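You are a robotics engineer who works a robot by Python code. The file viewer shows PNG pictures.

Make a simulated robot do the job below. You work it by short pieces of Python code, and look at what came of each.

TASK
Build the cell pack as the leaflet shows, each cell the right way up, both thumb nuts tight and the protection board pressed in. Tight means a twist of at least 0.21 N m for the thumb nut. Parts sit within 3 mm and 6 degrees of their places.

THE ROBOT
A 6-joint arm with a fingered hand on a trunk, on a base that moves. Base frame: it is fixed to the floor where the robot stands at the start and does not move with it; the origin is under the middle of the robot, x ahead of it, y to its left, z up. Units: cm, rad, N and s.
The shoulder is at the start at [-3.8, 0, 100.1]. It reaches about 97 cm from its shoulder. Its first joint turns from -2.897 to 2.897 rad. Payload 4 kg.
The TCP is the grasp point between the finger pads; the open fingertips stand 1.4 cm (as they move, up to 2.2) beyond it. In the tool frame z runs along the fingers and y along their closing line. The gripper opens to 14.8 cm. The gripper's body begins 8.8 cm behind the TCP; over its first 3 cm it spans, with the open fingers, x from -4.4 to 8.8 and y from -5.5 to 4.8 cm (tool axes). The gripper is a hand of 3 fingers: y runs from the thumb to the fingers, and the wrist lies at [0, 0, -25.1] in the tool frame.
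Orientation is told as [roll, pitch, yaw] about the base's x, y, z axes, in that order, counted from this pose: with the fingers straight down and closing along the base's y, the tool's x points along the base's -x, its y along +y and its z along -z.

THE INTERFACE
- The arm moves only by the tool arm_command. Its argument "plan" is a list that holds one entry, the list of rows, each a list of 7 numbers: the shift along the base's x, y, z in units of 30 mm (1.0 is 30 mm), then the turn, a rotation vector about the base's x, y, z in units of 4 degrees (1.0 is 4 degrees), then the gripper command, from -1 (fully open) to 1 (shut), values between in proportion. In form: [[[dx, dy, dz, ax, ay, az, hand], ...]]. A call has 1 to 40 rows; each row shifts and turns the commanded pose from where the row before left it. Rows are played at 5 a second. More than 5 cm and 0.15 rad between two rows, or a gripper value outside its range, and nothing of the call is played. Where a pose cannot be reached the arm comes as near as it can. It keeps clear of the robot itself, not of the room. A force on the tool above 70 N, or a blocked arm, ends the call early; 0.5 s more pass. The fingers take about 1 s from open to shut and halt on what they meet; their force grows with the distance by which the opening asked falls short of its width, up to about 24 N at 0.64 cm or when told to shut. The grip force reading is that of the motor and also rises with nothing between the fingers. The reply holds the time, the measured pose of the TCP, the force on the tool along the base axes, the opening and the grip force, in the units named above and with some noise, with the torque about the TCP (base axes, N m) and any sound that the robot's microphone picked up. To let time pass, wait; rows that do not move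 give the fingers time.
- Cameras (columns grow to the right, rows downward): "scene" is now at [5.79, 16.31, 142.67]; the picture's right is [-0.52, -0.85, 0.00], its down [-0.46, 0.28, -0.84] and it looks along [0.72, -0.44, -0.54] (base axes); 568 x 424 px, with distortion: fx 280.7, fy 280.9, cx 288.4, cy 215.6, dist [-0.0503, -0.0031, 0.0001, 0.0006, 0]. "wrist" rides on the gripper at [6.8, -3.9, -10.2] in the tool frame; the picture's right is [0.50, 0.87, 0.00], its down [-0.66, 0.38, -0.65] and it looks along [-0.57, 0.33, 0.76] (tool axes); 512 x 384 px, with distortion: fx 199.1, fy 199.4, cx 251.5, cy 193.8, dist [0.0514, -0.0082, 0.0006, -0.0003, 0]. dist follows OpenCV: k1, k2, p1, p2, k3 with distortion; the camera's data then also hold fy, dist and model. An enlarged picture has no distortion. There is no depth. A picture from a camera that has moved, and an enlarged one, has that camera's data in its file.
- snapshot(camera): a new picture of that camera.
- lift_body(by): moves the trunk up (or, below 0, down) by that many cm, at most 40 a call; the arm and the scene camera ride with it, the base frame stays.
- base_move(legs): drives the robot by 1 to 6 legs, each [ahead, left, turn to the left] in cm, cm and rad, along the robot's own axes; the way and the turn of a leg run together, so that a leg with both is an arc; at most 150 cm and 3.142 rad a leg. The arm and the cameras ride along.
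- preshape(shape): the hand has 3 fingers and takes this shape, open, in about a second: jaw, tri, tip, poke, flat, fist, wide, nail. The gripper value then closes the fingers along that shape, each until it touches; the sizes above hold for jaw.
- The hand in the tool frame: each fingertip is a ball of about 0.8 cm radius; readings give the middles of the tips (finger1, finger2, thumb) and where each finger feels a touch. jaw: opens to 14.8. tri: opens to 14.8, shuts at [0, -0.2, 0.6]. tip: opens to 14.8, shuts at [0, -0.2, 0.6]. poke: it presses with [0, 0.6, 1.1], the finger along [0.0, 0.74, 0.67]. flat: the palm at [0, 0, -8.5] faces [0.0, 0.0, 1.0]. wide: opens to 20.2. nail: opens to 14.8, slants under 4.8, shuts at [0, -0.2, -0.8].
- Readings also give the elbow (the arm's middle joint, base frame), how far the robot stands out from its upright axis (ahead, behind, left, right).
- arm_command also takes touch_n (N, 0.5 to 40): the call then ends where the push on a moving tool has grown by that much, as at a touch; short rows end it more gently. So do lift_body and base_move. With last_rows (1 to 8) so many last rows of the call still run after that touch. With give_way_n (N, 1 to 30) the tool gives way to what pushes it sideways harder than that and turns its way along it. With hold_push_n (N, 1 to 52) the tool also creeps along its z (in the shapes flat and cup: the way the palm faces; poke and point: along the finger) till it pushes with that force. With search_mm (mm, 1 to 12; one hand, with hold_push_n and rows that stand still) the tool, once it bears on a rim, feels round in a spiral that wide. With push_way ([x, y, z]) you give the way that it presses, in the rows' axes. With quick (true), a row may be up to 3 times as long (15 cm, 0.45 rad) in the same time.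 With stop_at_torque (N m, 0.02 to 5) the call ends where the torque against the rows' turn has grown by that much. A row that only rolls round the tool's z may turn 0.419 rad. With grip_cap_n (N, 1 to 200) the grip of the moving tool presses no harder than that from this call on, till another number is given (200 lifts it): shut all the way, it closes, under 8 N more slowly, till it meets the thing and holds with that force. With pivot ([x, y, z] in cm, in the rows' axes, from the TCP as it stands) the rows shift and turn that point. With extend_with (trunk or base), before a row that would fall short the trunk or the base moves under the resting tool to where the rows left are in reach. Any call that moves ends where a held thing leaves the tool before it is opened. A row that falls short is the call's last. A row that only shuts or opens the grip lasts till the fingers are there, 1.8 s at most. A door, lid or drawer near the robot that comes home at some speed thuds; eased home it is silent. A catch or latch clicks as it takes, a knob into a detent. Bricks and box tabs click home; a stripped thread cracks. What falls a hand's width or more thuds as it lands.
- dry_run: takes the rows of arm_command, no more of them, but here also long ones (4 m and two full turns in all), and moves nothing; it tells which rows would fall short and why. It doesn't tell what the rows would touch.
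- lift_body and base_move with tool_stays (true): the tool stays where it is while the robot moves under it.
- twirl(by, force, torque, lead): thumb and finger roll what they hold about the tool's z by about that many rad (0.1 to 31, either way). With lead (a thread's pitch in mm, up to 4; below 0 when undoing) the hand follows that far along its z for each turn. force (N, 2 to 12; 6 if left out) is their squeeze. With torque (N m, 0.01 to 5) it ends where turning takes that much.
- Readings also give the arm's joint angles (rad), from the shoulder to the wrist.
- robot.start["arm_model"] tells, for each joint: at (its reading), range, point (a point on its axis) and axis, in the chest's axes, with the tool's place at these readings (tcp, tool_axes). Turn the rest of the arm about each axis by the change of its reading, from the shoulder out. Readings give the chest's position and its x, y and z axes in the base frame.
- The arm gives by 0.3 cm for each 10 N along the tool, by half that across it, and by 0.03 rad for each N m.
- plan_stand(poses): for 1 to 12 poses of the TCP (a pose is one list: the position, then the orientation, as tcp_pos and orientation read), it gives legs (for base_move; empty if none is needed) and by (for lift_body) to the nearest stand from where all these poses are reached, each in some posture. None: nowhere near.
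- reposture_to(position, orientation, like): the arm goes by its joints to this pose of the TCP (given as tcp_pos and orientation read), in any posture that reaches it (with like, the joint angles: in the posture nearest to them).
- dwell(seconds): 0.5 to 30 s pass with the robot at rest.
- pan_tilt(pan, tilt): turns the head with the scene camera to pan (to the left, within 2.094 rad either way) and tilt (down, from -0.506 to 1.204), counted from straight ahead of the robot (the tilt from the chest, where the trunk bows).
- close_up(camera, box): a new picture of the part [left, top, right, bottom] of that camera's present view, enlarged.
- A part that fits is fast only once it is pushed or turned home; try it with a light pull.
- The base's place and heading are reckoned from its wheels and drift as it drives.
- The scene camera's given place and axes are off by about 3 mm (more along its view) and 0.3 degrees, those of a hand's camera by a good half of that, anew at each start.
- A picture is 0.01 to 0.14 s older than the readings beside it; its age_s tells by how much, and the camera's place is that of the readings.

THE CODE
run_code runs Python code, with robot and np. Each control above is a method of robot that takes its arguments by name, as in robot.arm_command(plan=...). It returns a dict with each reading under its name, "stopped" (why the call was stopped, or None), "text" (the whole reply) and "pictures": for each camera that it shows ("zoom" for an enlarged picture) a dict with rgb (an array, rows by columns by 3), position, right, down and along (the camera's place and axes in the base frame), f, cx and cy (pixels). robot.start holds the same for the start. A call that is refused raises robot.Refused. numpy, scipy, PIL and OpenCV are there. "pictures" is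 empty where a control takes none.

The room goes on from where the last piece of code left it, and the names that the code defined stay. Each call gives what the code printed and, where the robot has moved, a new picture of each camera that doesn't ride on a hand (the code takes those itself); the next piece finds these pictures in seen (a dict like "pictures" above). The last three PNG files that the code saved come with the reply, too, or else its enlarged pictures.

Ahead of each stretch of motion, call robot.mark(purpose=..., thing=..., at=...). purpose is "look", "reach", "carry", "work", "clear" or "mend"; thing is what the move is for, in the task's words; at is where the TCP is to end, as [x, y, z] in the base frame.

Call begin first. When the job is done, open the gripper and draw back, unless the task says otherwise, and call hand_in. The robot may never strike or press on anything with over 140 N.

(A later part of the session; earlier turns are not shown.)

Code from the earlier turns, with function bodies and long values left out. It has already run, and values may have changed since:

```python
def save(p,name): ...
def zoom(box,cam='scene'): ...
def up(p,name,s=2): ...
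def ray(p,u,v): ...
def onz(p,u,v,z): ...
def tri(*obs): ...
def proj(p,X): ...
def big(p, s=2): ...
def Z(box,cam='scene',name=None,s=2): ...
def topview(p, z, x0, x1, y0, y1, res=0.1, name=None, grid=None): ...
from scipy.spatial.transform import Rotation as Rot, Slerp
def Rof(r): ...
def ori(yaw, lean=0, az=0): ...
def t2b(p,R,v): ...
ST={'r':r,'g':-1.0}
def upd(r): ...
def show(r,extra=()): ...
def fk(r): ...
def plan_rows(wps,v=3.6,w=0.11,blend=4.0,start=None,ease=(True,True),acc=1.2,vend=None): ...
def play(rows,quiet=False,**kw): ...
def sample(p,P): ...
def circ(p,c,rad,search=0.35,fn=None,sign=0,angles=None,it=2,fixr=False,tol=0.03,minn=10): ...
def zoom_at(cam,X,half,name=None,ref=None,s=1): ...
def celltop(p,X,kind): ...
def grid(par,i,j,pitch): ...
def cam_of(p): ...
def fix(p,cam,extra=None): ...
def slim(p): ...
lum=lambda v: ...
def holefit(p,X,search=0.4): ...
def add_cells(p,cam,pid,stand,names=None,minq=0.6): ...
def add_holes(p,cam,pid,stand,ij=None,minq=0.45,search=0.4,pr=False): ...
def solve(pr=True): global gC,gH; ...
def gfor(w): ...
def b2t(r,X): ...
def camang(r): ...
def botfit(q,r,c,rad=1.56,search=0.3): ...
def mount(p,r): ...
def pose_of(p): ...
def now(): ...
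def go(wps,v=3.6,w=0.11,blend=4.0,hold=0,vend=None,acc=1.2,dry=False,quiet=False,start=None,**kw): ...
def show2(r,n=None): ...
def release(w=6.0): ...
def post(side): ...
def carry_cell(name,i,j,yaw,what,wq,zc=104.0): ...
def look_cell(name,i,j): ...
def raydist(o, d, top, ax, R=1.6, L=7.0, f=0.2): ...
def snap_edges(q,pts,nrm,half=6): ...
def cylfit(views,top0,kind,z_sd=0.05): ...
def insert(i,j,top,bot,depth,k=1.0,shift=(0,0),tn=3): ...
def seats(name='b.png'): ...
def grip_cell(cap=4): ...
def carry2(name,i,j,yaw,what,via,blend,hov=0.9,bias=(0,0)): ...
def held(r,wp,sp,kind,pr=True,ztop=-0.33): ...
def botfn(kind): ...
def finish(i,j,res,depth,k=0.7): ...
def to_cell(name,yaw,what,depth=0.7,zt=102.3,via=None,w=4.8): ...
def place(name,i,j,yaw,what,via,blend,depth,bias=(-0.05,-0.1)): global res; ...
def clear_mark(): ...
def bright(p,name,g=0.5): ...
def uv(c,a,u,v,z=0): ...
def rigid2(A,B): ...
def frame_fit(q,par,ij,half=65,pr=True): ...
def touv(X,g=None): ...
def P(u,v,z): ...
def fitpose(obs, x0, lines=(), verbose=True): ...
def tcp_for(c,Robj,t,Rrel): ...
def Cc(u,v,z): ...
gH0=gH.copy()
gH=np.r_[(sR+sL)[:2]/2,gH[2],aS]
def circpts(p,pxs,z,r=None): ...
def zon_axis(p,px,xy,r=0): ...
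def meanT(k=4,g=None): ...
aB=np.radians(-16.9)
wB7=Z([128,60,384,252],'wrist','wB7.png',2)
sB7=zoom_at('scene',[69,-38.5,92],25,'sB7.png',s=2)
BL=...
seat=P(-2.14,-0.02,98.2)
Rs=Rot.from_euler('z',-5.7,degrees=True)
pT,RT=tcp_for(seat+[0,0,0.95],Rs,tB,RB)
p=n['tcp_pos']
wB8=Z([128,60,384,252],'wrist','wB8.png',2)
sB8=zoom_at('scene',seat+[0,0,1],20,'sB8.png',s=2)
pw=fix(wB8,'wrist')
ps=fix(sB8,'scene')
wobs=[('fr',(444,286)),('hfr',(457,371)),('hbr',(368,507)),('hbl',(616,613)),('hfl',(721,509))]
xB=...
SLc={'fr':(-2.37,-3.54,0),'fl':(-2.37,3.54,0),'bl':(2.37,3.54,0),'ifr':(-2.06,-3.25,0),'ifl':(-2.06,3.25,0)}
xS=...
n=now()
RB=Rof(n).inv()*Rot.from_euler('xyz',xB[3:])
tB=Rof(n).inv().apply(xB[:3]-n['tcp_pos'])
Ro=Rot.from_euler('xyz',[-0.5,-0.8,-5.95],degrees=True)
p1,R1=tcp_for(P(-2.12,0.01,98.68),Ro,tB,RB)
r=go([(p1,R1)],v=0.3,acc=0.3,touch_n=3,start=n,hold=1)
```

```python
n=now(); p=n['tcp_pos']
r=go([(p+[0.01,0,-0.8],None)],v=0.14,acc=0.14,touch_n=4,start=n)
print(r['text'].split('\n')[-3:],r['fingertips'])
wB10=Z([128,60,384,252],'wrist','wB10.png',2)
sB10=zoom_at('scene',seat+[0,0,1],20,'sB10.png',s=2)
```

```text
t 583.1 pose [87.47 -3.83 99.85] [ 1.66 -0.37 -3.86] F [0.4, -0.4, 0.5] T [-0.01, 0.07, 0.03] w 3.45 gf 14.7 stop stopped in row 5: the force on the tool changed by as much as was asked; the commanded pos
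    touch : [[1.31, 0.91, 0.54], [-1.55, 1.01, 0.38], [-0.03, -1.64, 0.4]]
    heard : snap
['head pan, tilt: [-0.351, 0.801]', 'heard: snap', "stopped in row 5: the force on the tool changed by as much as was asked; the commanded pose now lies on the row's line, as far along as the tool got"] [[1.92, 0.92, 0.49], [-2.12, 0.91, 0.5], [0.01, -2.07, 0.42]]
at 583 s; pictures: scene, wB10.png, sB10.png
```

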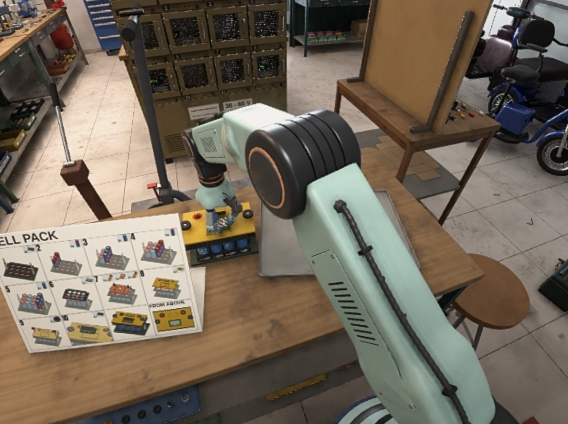

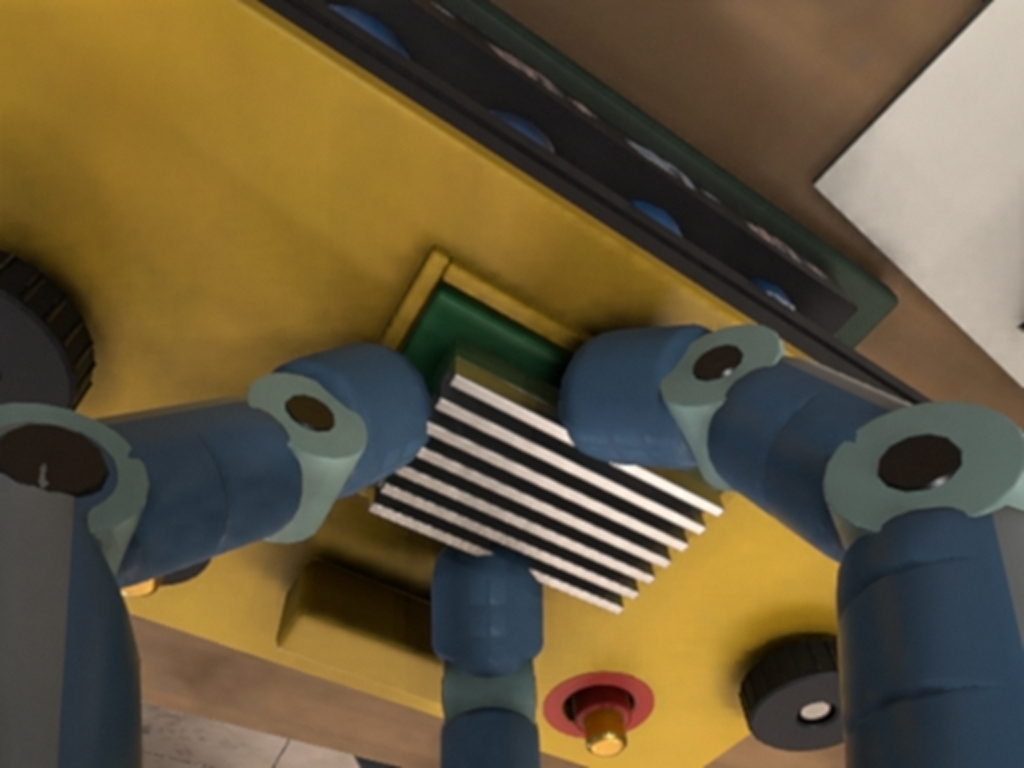

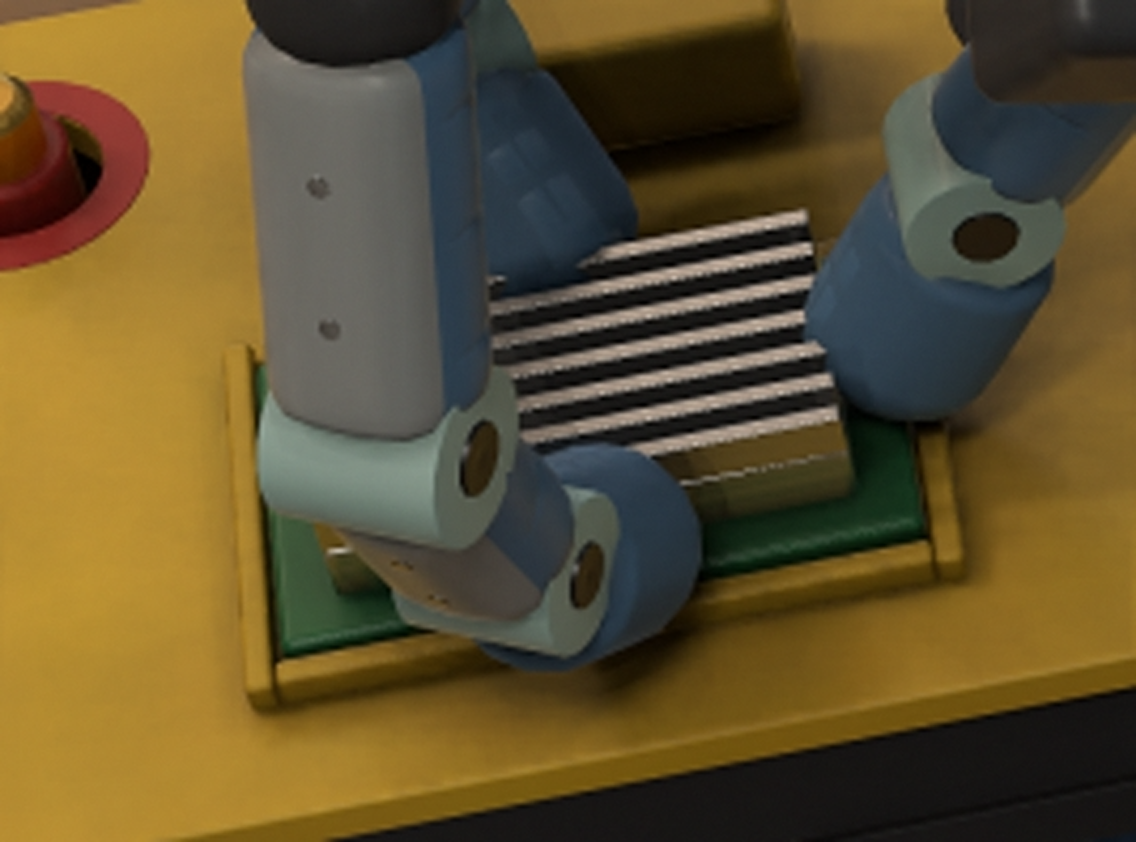

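```python
n=now(); p=n['tcp_pos']
robot.mark(purpose='work',thing='protection board',at=[p[0],p[1],99.6])
r=play([[0,0,0,0,0,0,1.0]]*6,quiet=True,hold_push_n=15); show2(r); print(r['fingertips'])
wB11=Z([128,60,384,252],'wrist','wB11.png',2)
sB11=zoom_at('scene',seat+[0,0,1],20,'sB11.png',s=2)
```

```text
t 584.5 pose [87.59 -3.75 99.76] [ 1.52 -0.57 -3.87] F [0.39, -0.07, 12.03] T [0.08, 0.08, 0.01] w 3.49 gf 15.2 stop 
    touch : [[1.5, 0.82, 0.79], [-1.68, 1.03, 0.62], [-0.12, -1.56, 0.47]]
[[1.9, 0.94, 0.41], [-2.12, 1.0, 0.42], [0.01, -2.07, 0.42]]
at 585 s; pictures: scene, wB11.png, sB11.png
```

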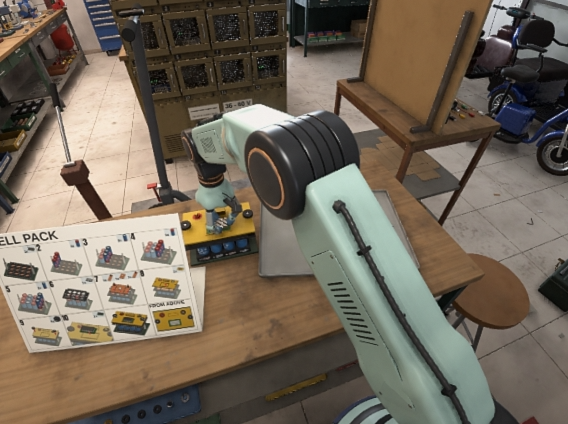

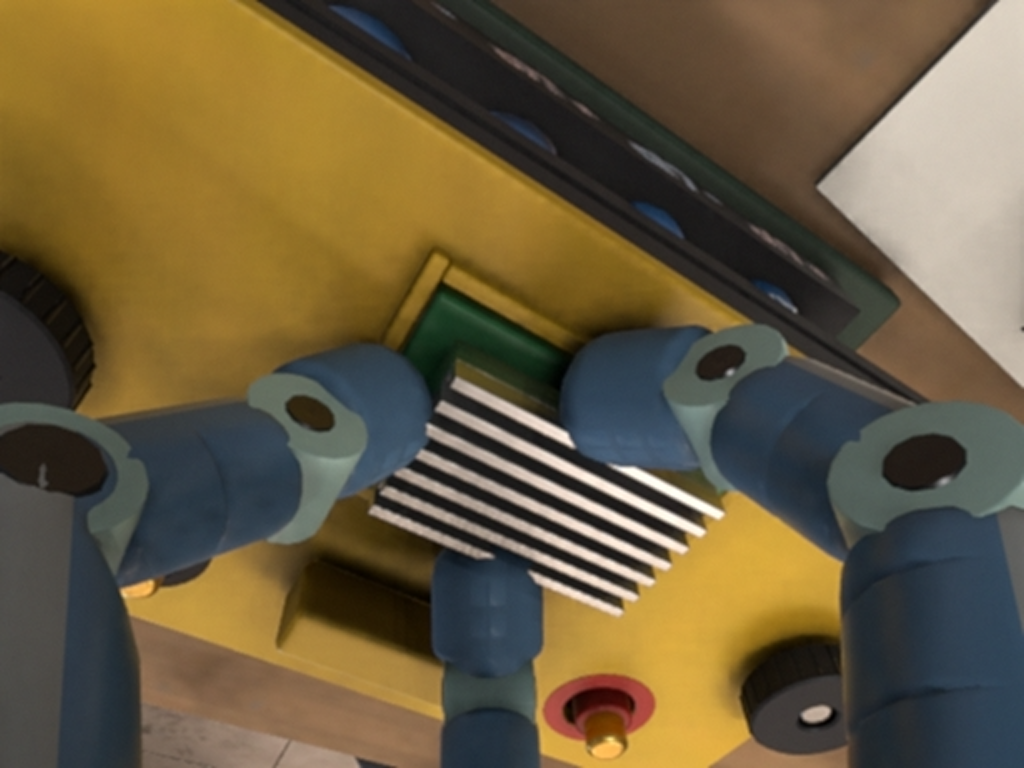

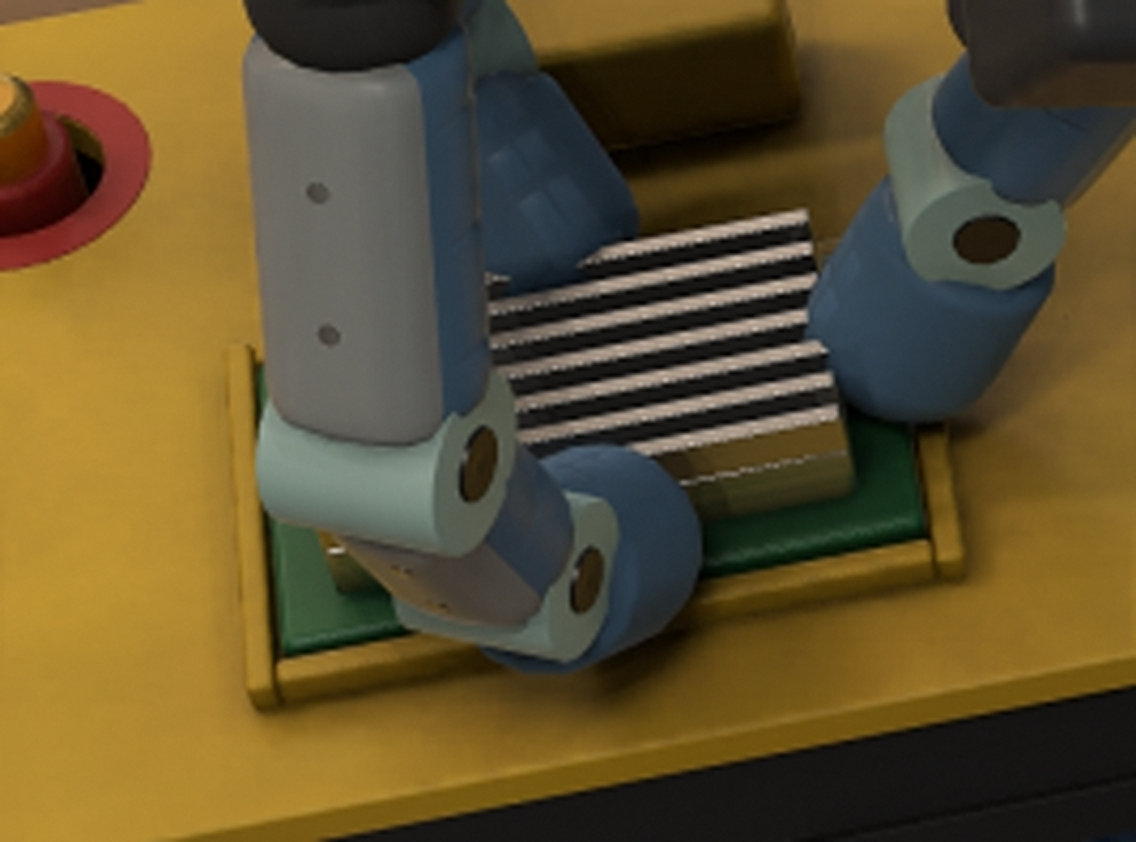

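```python
qw=Z([200,100,290,167.5],'wrist',None,2); bright(qw,'a.png',0.7)
qs=zoom_at('scene',P(-3.5,-2.5,98.5),12,None,s=2); bright(qs,'b.png',0.7)
pw=fix(wB11,'wrist'); ps=fix(sB11,'scene')
for k,a_,b_ in [('hfr',(455,375),(838,417)),('hbr',(370,511),(808,209)),('rim fr',(438,250),(965,560)),('board fr',(444,289),(924,526))]:
    X,e=tri((pw,*a_),(ps,*b_)); print(k,touv(X),np.round(e,2))
```

```text
hfr [-3.64 -2.56 99.69] [0.07 0.07]
hbr [ -1.13  -2.61 100.18] [0.07 0.07]
rim fr [-4.56 -3.45 98.26] [0.12 0.12]
board fr [-4.18 -3.12 98.46] [0.11 0.11]
at 585 s; pictures: a.png, b.png
```

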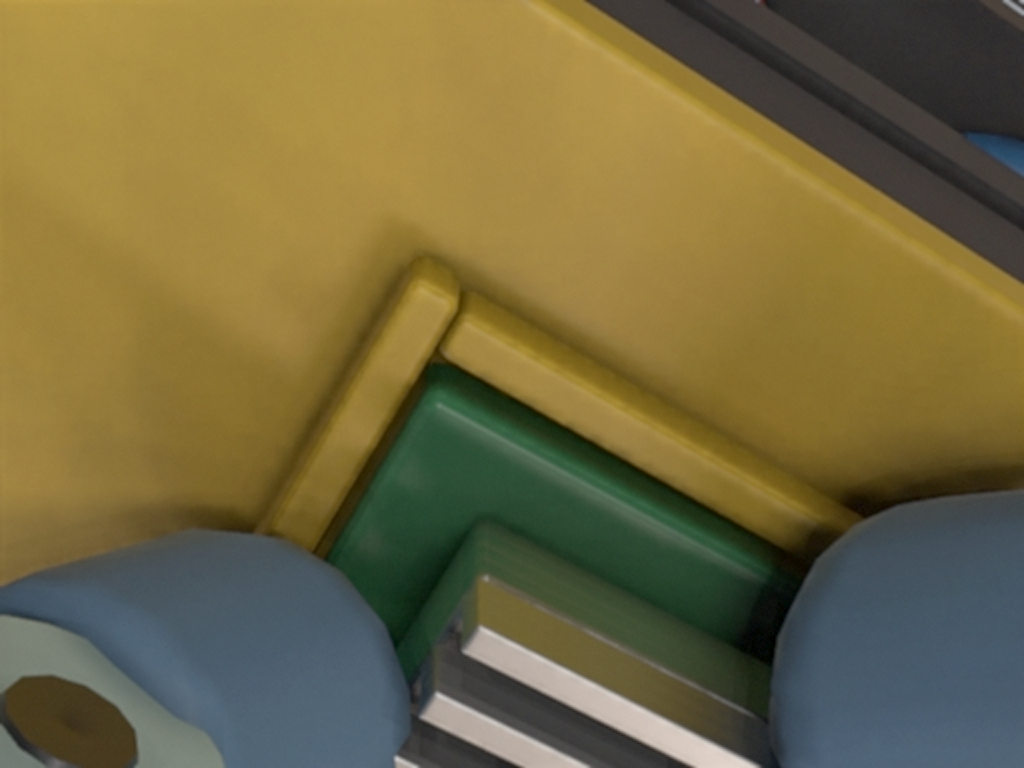

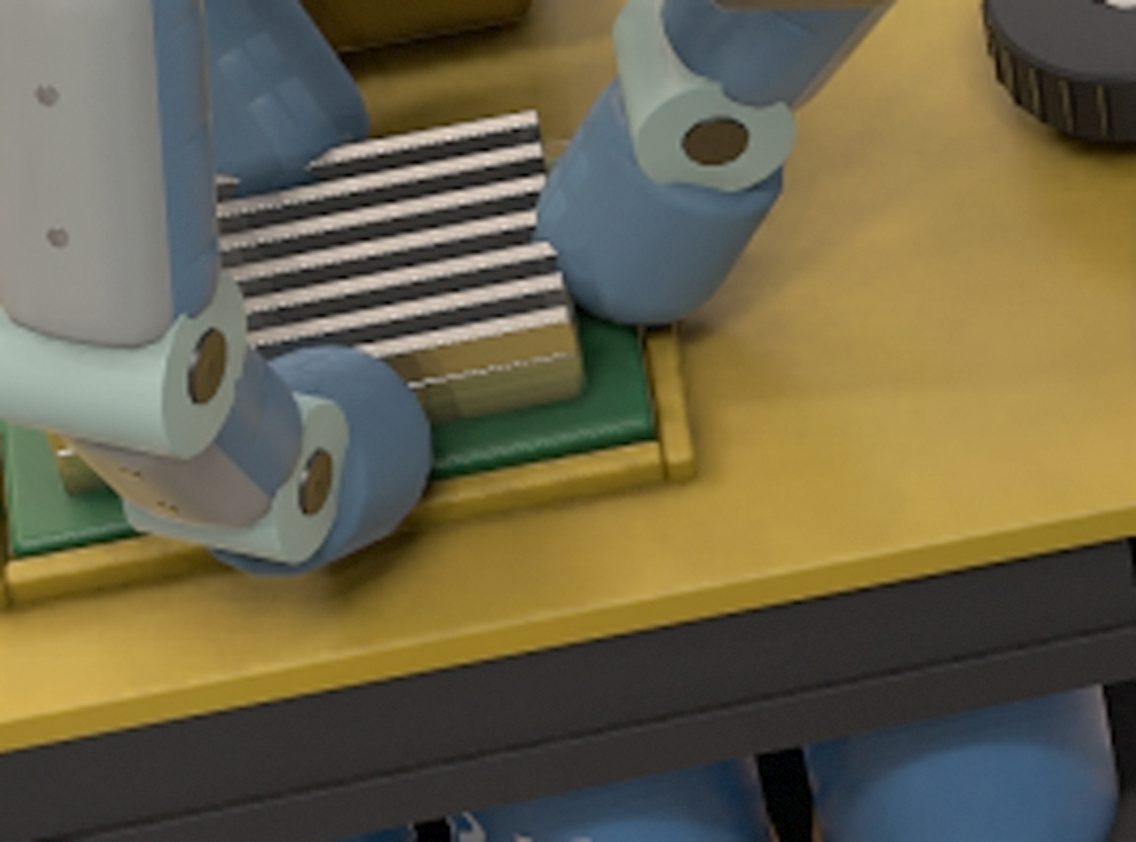

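```python
r=play([[0,0,0.06,0,0,0,1.0]]*2+[[0,0,0,0,0,0,1.0]]*3,quiet=True); show2(r)
for i in range(4):
    f=r['mean force'][2]
    if f<-2.6: break
    dz=min(0.18,(f+3.3)*0.03+0.03)
    r=play([[0,0,dz/3,0,0,0,1.0]]+[[0,0,0,0,0,0,1.0]]*3,quiet=True); show2(r)
wB12=Z([128,60,384,252],'wrist','wB12.png',2)
sB12=zoom_at('scene',seat+[0,0,1],20,'sB12.png',s=2)
```

```text
t 585.6 pose [87.52 -3.73 99.83] [ 1.23 -0.32 -3.83] F [-1.17, -1.99, 6.4] T [0.01, 0.09, 0.05] w 3.48 gf 15.0 stop 
    touch : [[1.43, 0.93, 0.64], [-1.58, 1.0, 0.46], [-0.02, -1.62, 0.42]]
t 586.5 pose [87.52 -3.72 99.85] [ 1.18 -0.31 -3.84] F [-0.4, -1.8, 1.9] T [0.01, 0.02, 0.0] w 3.48 gf 14.7 stop 
    touch : [[1.49, 0.92, 0.59], [-1.58, 1.0, 0.34], [-0.11, -1.64, 0.45]]
t 587.4 pose [87.53 -3.73 99.86] [ 1.18 -0.32 -3.84] F [-0.08, -0.69, 0.28] T [0.0, 0.06, 0.04] w 3.48 gf 15.5 stop 
    touch : [[1.47, 0.92, 0.63], [-1.64, 1.01, 0.36], [-0.03, -1.5, 0.43]]
t 588.3 pose [87.53 -3.74 99.88] [ 1.17 -0.31 -3.85] F [-0.25, -0.33, -2.39] T [-0.02, 0.07, -0.01] w 3.47 gf 15.0 stop 
    touch : [[1.47, 0.91, 0.52], [-1.65, 1.02, 0.39], [-0.01, -1.48, 0.37]]
t 589.2 pose [87.58 -3.9  99.92] [ 1.3  -0.45 -3.82] F [0.25, -0.54, -5.45] T [0.01, 0.06, 0.0] w 3.48 gf 14.9 stop 
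    touch : [[1.48, 0.99, 0.45], [-1.61, 0.95, 0.4], [-0.06, -1.5, 0.46]]
at 589 s; pictures: scene, wB12.png, sB12.png
```

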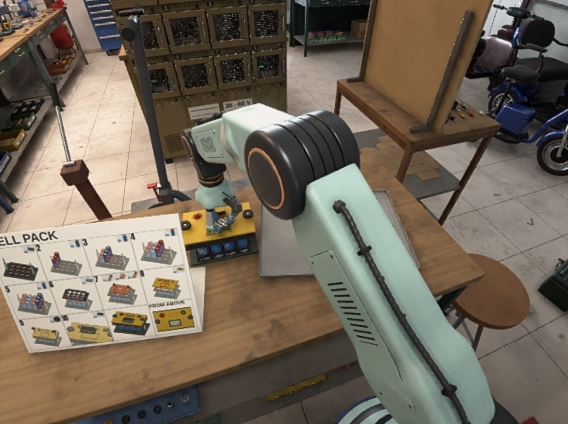

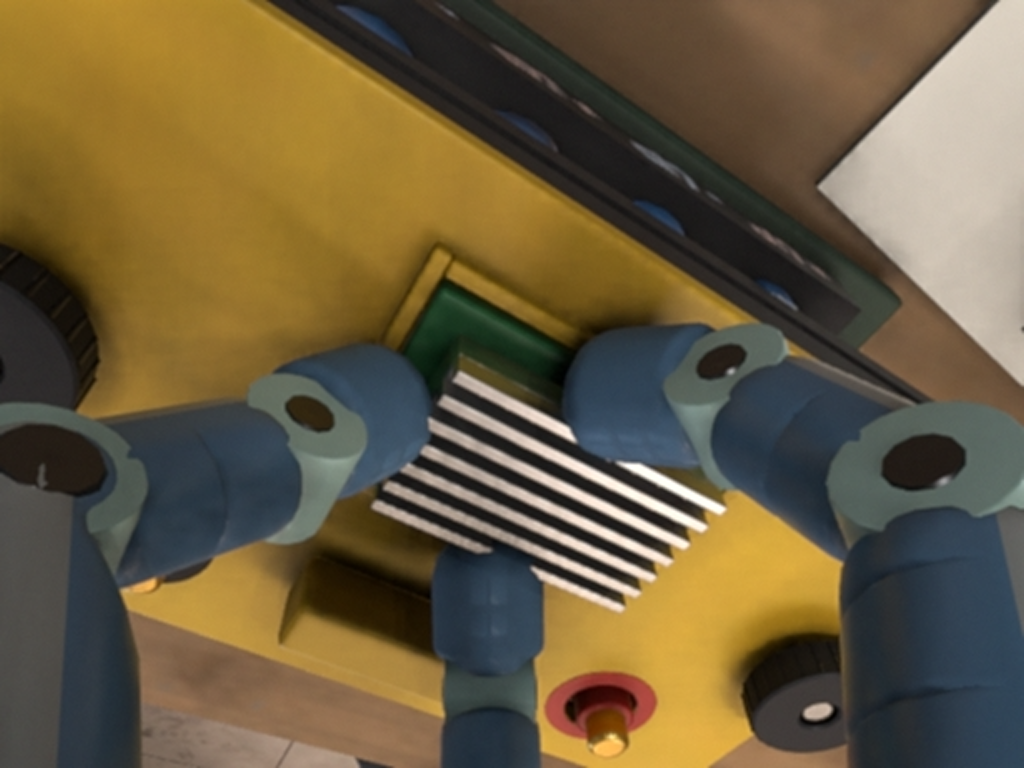

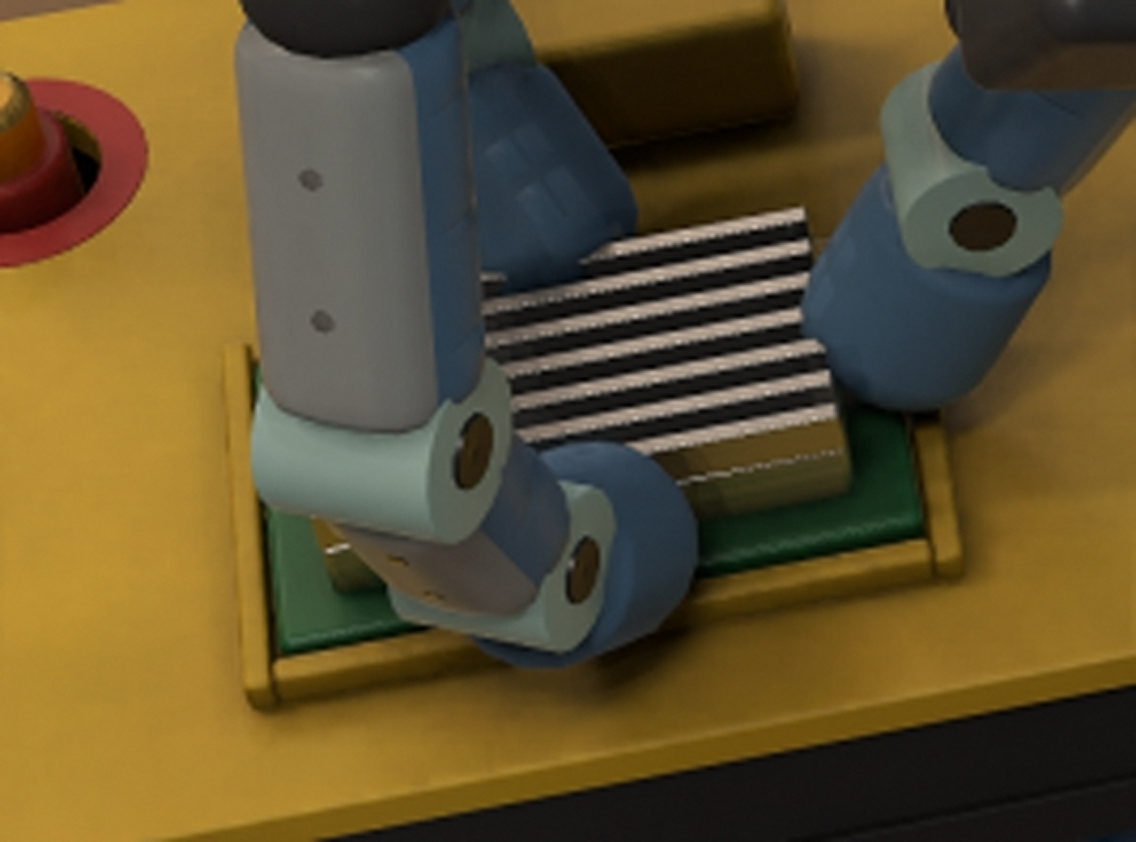

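```python
pw=fix(wB12,'wrist'); ps=fix(sB12,'scene'); n=now()
for k,a_,b_,ang in [('th DIP',(309,411),(982,225),-90),('f1 DIP',(721,361),(582,570),30),('f1 PIP',(923,462),(473,451),30)]:
    X,e=tri((pw,*a_),(ps,*b_)); t=b2t(n,X); a=np.radians(ang); print(k,t,'radial',t[0]*np.cos(a)+t[1]*np.sin(a),'tang',-t[0]*np.sin(a)+t[1]*np.cos(a),np.round(e,2))
print('green FL top',touv(onz(pw,897,300,88.9)),'block FL top',touv(onz(pw,860,312,90.92)),'leaflet foot',onz(pw,819,187,88.3))
q=zoom_at('scene',P(-6,-2,92),36,None,s=2); bright(q,'a.png',0.65); qF=q
```

```text
th DIP [ 0.72 -3.27 -1.24] radial 3.273531501256612 tang 0.7247505328277389 [0.01 0.01]
f1 DIP [ 3.85  1.1  -0.82] radial 3.8786267609302674 tang -0.9740211258975142 [0.04 0.04]
f1 PIP [ 5.    1.71 -4.  ] radial 5.183893547833913 tang -1.0133507754034143 [0.04 0.04]
green FL top [-6.26  9.88 88.9 ] block FL top [-5.8   7.86 90.92] leaflet foot [83.13  3.57 88.3 ]
at 589 s; pictures: a.png
```

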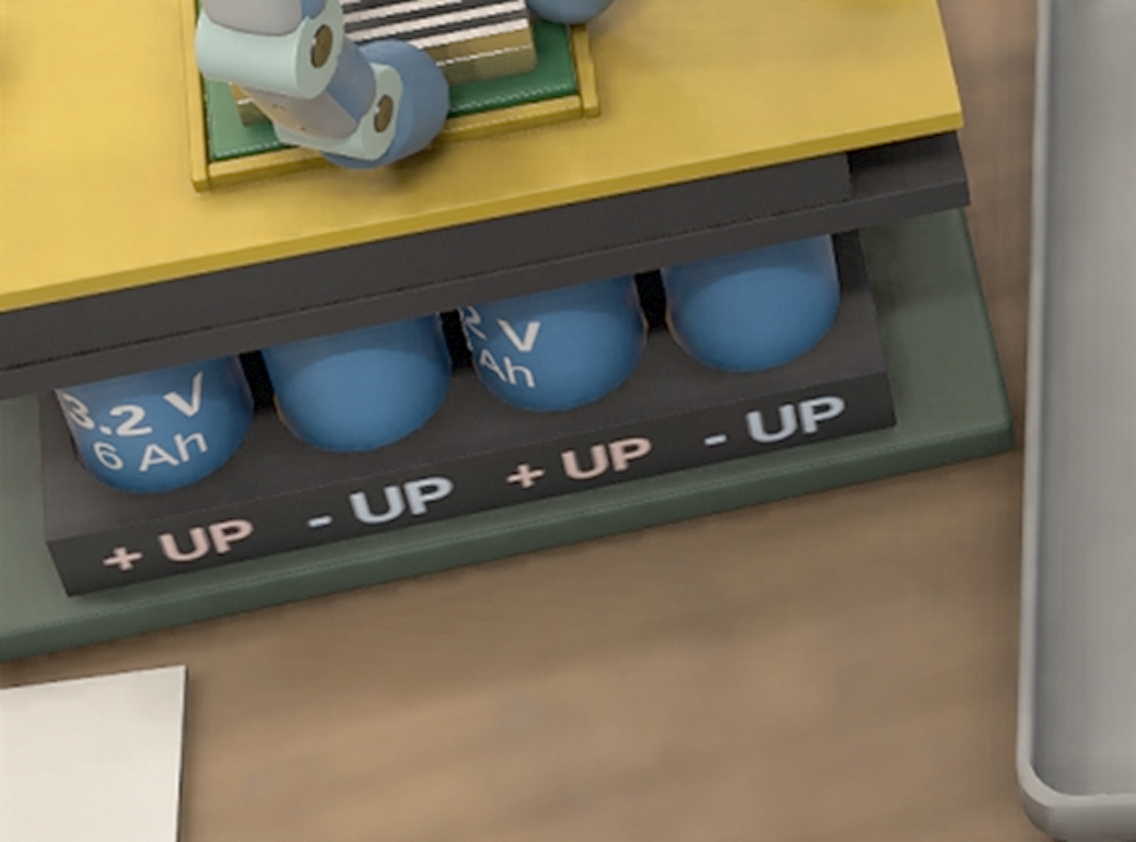

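```python
pf=fix(qF,'scene')
def onu(p,px,u):
    o,d=ray(p,*px); e=np.array([np.cos(gH[3]),np.sin(gH[3]),0]); t=(u-(o-np.r_[gH[:2],0])@e)/(d@e); return touv(o+t*d)
print('block top R',touv(onz(pf,886,370,90.92)),'L',touv(onz(pf,48,540,90.92)))
u0=touv(onz(pf,886,370,90.92))[0]
print('block bottom',onu(pf,(896,425),u0),onu(pf,(70,593),u0))
print('green bottom',touv(onz(pf,1015,449,88.3))); u1=touv(onz(pf,1015,449,88.3))[0]; print('green top',onu(pf,(1011,424),u1))
print('frame plate',onu(pf,(966,178),-6.05),onu(pf,(969,205),-6.05))
s=seen['scene']
print('bench back edge',[onz(s,*px,88.3) for px in [(130,212),(180,197),(260,178)]])
print(gH0,ST['r']['joint angles'])
```

```text
block top R [-5.95 -7.74 90.92] L [-5.92  7.74 90.92]
block bottom [-5.95 -7.76 89.18] [-5.95  7.73 89.26]
green bottom [-6.43 -9.92 88.3 ]
green top [-6.43 -9.91 89.11]
frame plate [-6.05 -9.7  96.1 ] [-6.05 -9.69 95.33]
bench back edge [array([115. ,  25.3,  88.3]), array([116.89,   7.86,  88.3 ]), array([117.48, -22.72,  88.3 ])]
[89.95 -3.15 90.92 -0.09] [-0.281, 0.773, 0.0, 1.204, -0.005, 1.07, -1.216]
at 589 s; pictures: none, as the robot has not moved
```

```python
c0=np.array([102.77,1.59]); dpush=c0-gH[:2]; Lp=np.linalg.norm(dpush); dpush/=Lp; azp=np.degrees(np.arctan2(dpush[1],dpush[0])); print(Lp,azp)
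Rp=ori(24.7,39,azp)
tips=t2b([0,0,0],Rp,np.array([[0.7,0.4,0.6],[-0.7,0.4,0.6],[0,-0.8,0.6]]))
dirs=np.array([[0.866,0.5,0],[-0.866,0.5,0],[0,-1,0]])
dip=t2b([0,0,0],Rp,dirs*2.55+[0,0,-0.55]); pip=t2b([0,0,0],Rp,dirs*4.3+[0,0,-3.5]); cam=t2b([0,0,0],Rp,np.array([9.0,-5.2,-8.5]))
eu=np.array([np.cos(gH[3]),np.sin(gH[3]),0]); ev=np.array([-eu[1],eu[0],0])
for nm,A in (('tips',tips),('dip',dip),('pip',pip),('cam',cam[None])): print(nm,np.round(np.c_[A@eu,A@ev,A[:,2]],2).tolist())
lead=tips[1:].mean(0)
vc=-5.95*np.tan(np.radians(azp)-gH[3])
pc=P(-5.95-0.88,vc,0)-lead; pc[2]=90.62; print('contact TCP',pc)
d3=np.r_[dpush,0]; pa=pc-2.2*d3
n=now(); p=n['tcp_pos']
wps=[([p[0],p[1],103.0],None),([79.5,-7.0,102.0],ori(15,25,azp),gfor(1.5)),(pa-0.8*d3+[0,0,4],Rp,1.0),(pa,Rp,1.0)]
ST['g_']=ST['g']; ST['g']=gfor(4.6)
rows=plan_rows(wps+[(pc+Lp*d3,Rp,1.0)],v=3.0,w=0.13,blend=[1.5,3,1.5,0.1],start=n,acc=0.9); print(len(rows),robot.dry_run(plan=[rows])['text']); ST['g']=ST['g_']
```

```text
13.764343117664335 19.76706314831798
tips [[-0.32, 0.23, -0.93], [0.61, 0.79, -0.05], [0.73, -0.54, -0.42]]
dip [[-2.4, 0.07, -1.03], [0.54, 1.86, 1.74], [0.92, -2.38, 0.57]]
pip [[-5.51, -0.57, 0.27], [-0.56, 2.46, 4.94], [0.08, -4.69, 2.95]]
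cam [[-8.31, -10.47, 1.24]]
contact TCP [82.08 -5.27 90.62]
18 would fall short: row 8, 9, 10, 12 (row 8: the arm can't take that pose from this posture; short by 0.3 cm and 0.017 rad; another posture of the arm reaches the last pose; with extend_with the robot looks for a place from which the rows are in reach)
fingertips at the last pose, as now bent (base frame): [[93.5, -0.2, 89.1], [96.3, 1.1, 91.7], [96.0, -2.4, 90.6]]
at 589 s; pictures: scene
```

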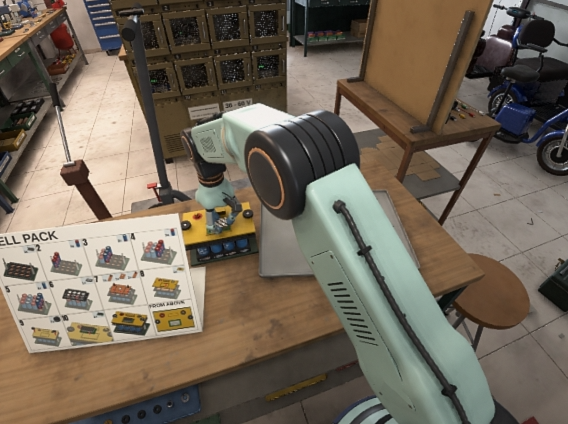

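```python
n=now(); p=n['tcp_pos']; g_keep=ST['g']; ST['g']=gfor(4.6)
def pushplan(az,lean=39,yaw=20):
    Rp=ori(yaw,lean,az)
    tips=t2b([0,0,0],Rp,np.array([[0.7,0.4,0.6],[-0.7,0.4,0.6],[0,-0.8,0.6]])); lead=tips[1:].mean(0)
    pc=P(-5.95-0.88,vc,0)-lead; pc[2]=90.62; pa=pc-2.0*d3
    wps=[([p[0],p[1],103.0],None),(pa-0.5*d3+[0,0,11.0],ori(12,22,az),gfor(1.5)),(pa-0.5*d3+[0,0,4],Rp,1.0),(pa,Rp,1.0)]
    return wps,pc,pa,Rp
for lean in (39,35):
  for az in (15,16.5,17.5,18.5,19.5,21):
    wps,pc,pa,Rp=pushplan(az,lean)
    rows=plan_rows(wps,v=3.0,w=0.12,blend=[1.5,3,1.5],start=n,acc=0.9); k=len(rows)
    rows+= [[d3[0]*(Lp+2)/16/3,d3[1]*(Lp+2)/16/3,0,0,0,0,1.0]]*16
    print(lean,az,k,robot.dry_run(plan=[rows])['text'].split('\n')[0][:170])
ST['g']=g_keep
```

```text
39 15 13 would fall short: row 9, 10 (row 9: the arm can't take that pose from this posture; short by 1.8 cm and 0.087 rad; another posture of the arm reaches the last pose; with 
39 16.5 13 would fall short: row 9, 10, 11, 12 (row 9: the arm can't take that pose from this posture; short by 1.8 cm and 0.087 rad; another posture of the arm reaches the last pos
39 17.5 13 would fall short: row 9, 10, 11, 12 (row 9: the arm can't take that pose from this posture; short by 1.5 cm and 0.07 rad; another posture of the arm reaches the last pose
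39 18.5 13 every row is in reach
39 19.5 13 would fall short: row 9 (row 9: the arm can't take that pose from this posture; short by 1.3 cm and 0.07 rad; another posture of the arm reaches the last pose; with exten
39 21 13 would fall short: row 9, 10, 12 (row 9: the arm can't take that pose from this posture; short by 1.8 cm and 0.087 rad; another posture of the arm reaches the last pose; w
35 15 12 would fall short: row 9, 10 (row 9: the arm can't take that pose from this posture; short by 2.7 cm and 0.087 rad; another posture of the arm reaches the last pose; with 
35 16.5 12 would fall short: row 9, 10, 14 (row 9: the arm can't take that pose from this posture; short by 2.8 cm and 0.087 rad; another posture of the arm reaches the last pose; w
35 17.5 12 would fall short: row 9, 10, 11, 14 (row 9: the arm can't take that pose from this posture; short by 2.7 cm and 0.087 rad; another posture of the arm reaches the last pos
35 18.5 12 every row is in reach
35 19.5 12 would fall short: row 25, 26, 27 (row 25: the arm can't take that pose from this posture; short by 0.6 cm and 0.0 rad; another posture of the arm reaches the last pose; w
35 21 12 would fall short: row 9, 10 (row 9: the arm can't take that pose from this posture; short by 2.8 cm and 0.087 rad; another posture of the arm reaches the last pose; with
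at 589 s; pictures: scene
```

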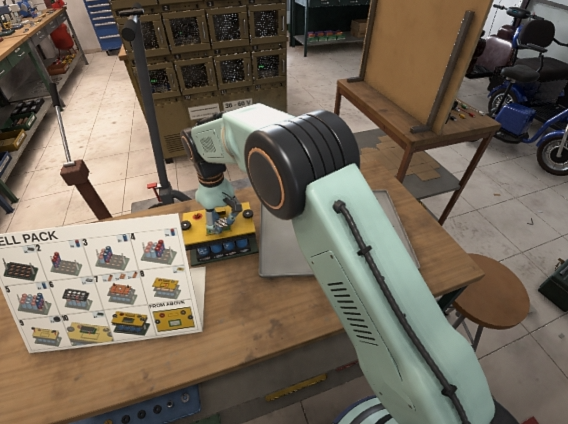

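```python
wps,pc,pa,Rp=pushplan(18.5,38)
n=now(); p=n['tcp_pos']
robot.mark(purpose='clear',thing='protection board',at=[p[0],p[1],103.5])
r=play([[0,0,-0.02,0,0,0,gfor(4.6)]],quiet=True); show2(r); print(r['fingertips'])
sE0=zoom_at('scene',seat+[0,0,1],20,'sE0.png',s=2)
n=now(); p=n['tcp_pos']; ph=pa-0.8*d3; ph[2]=106.5
robot.mark(purpose='reach',thing='cell pack (to slide it back to where it stood)',at=[pa[0],pa[1],90.62])
wps=[([p[0],p[1],103.5],None),(ph,Rp,1.0)]
rows=go(wps,v=3.0,w=0.12,blend=[1.5],acc=0.9,dry=True)
```

```text
t 590.9 pose [ 87.55  -4.02 100.1 ] [ 1.21 -0.46 -3.86] F [-1.5, -0.5, 0.9] T [0.03, 0.02, 0.0] w 4.44 gf 0.1 stop 
[[2.59, 1.43, 0.65], [-2.61, 1.4, 0.62], [-0.1, -2.97, 0.63]]
11 every row is in reach
fingertips at the last pose, as now bent (base frame): [[77.3, -5.2, 104.3], [81.2, -3.9, 107.5], [80.8, -8.8, 106.0]]
at 591 s; pictures: scene, sE0.png
```

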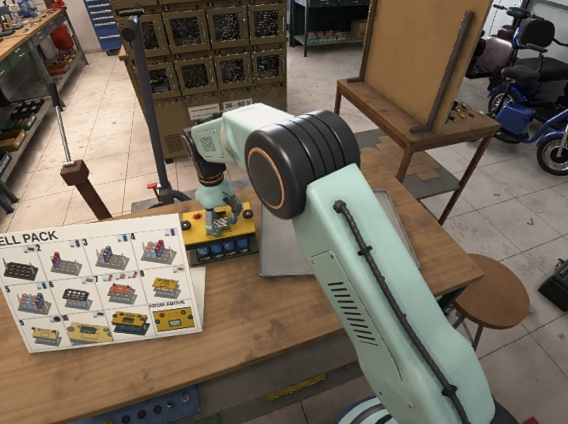

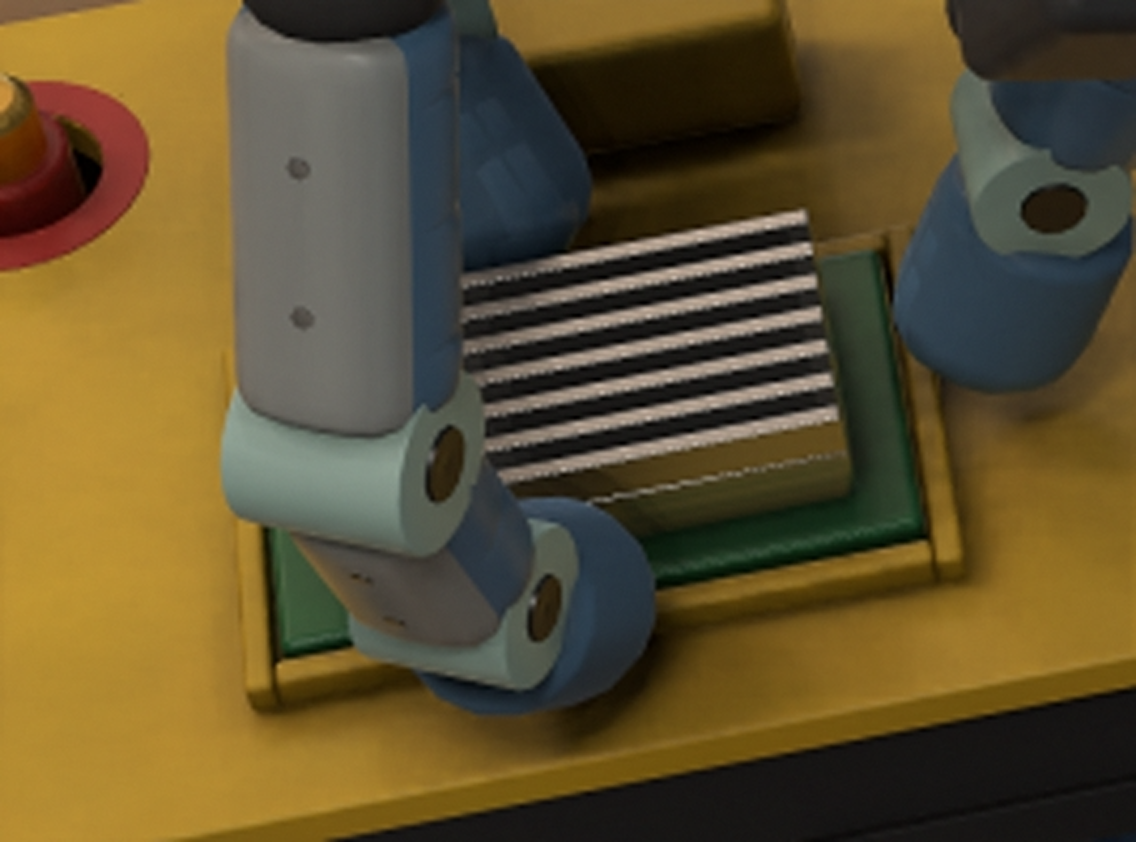

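```python
r=go(wps,v=3.0,w=0.12,blend=[1.5],acc=0.9,grip_cap_n=12); print(r['fingertips'],r['joint angles'],r['elbow'])
sE1=zoom_at('scene',P(0,0,97),40,'sE1.png',s=2)
wE1=robot.snapshot(camera='wrist')['pictures']['wrist']; save(big(wE1,2),'wE1.png')
```

```text
t 593.6 pose [ 79.39  -6.17 106.55] [ -1.03 -37.77  19.93] F [0.9, -0.1, -0.3] T [0.03, -0.01, -0.02] w 0.0 gf 11.8 stop 
[[0.64, 0.42, 0.51], [-0.54, 0.43, 0.72], [0.05, -0.72, 0.59]] [-0.283, 0.227, 0.0, 2.154, 0.068, 0.019, -1.702] [41.41, -18.5, 150.58]
at 594 s; pictures: scene, sE1.png, wE1.png
```

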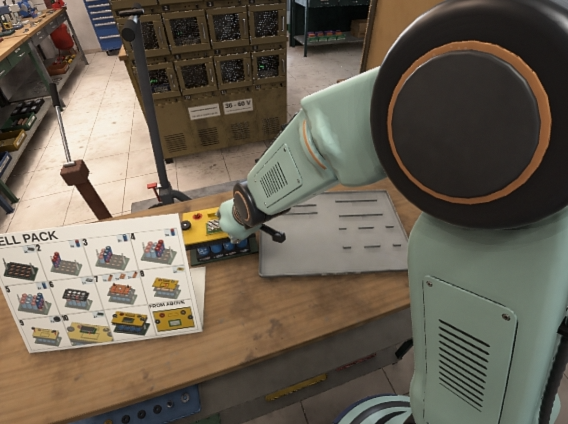

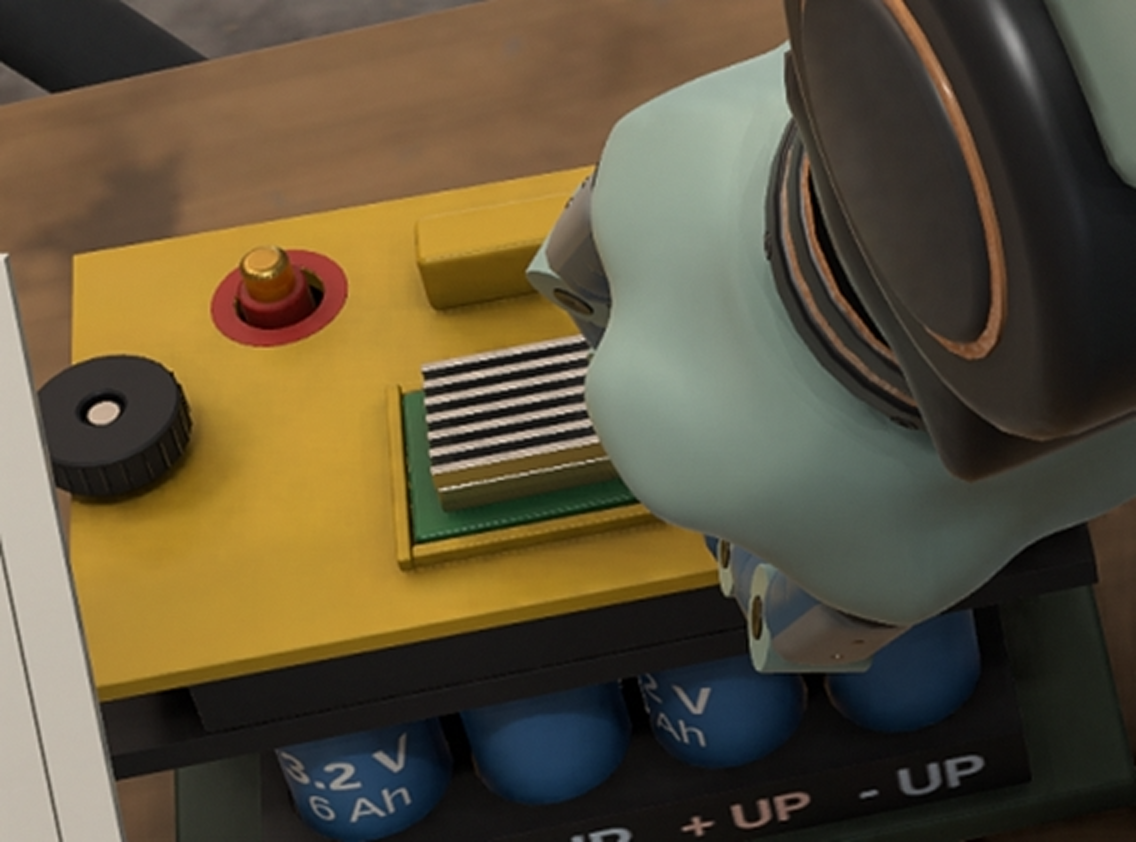

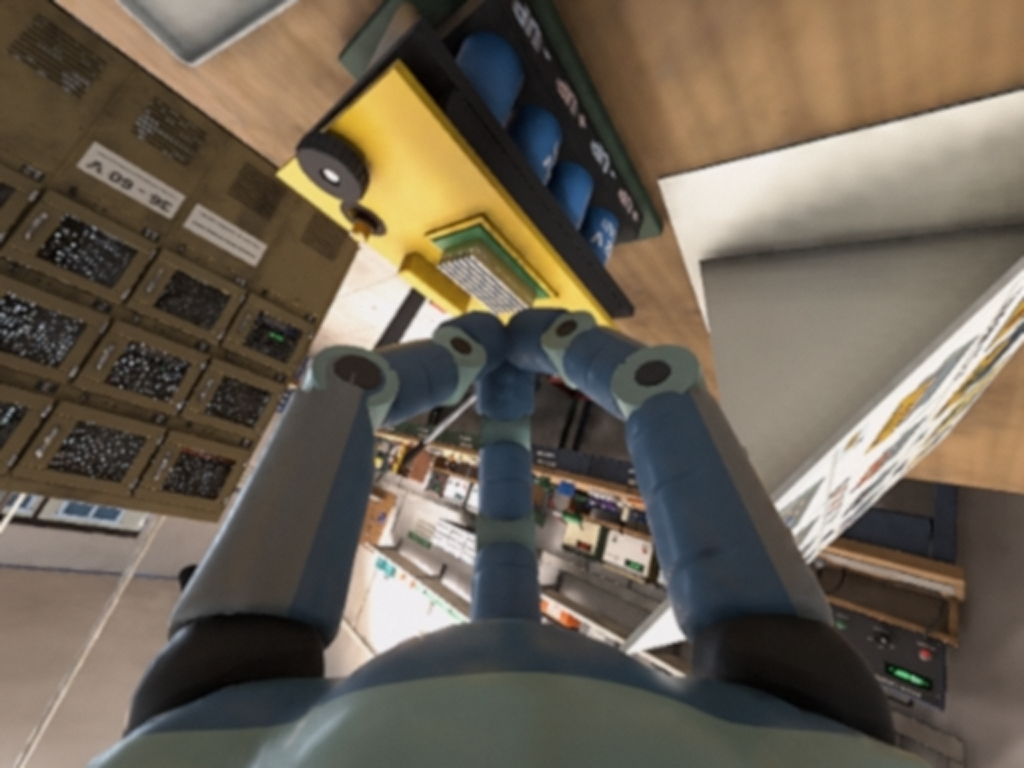

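```python
r=upd(robot.lift_body(by=-14.5)); show2(r); print(r['joint angles'],r['elbow'],r['chest position'],r['chest axes'])
wE2=robot.snapshot(camera='wrist')['pictures']['wrist']; save(big(wE2,2),'wE2.png')
sE2=zoom_at('scene',P(-4,0,92),50,'sE2.png',s=2)
```

```text
t 596.0 pose [79.34 -6.03 91.93] [ -0.9  -37.84  19.78] F [-0.7, -0.8, 0.5] T [0.0, 0.02, -0.02] w 0.0 gf 12.5 stop 
[-0.276, 0.171, 0.0, 2.063, -0.209, 0.065, -1.449] [40.35, -19.12, 135.02] [21.04, -21.91, 101.89] [[0.9815, 0.0036, -0.1915], [-0.0037, 1.0, 0.0], [0.1915, 0.0007, 0.9815]]
at 596 s; pictures: scene, wE2.png, sE2.png
```

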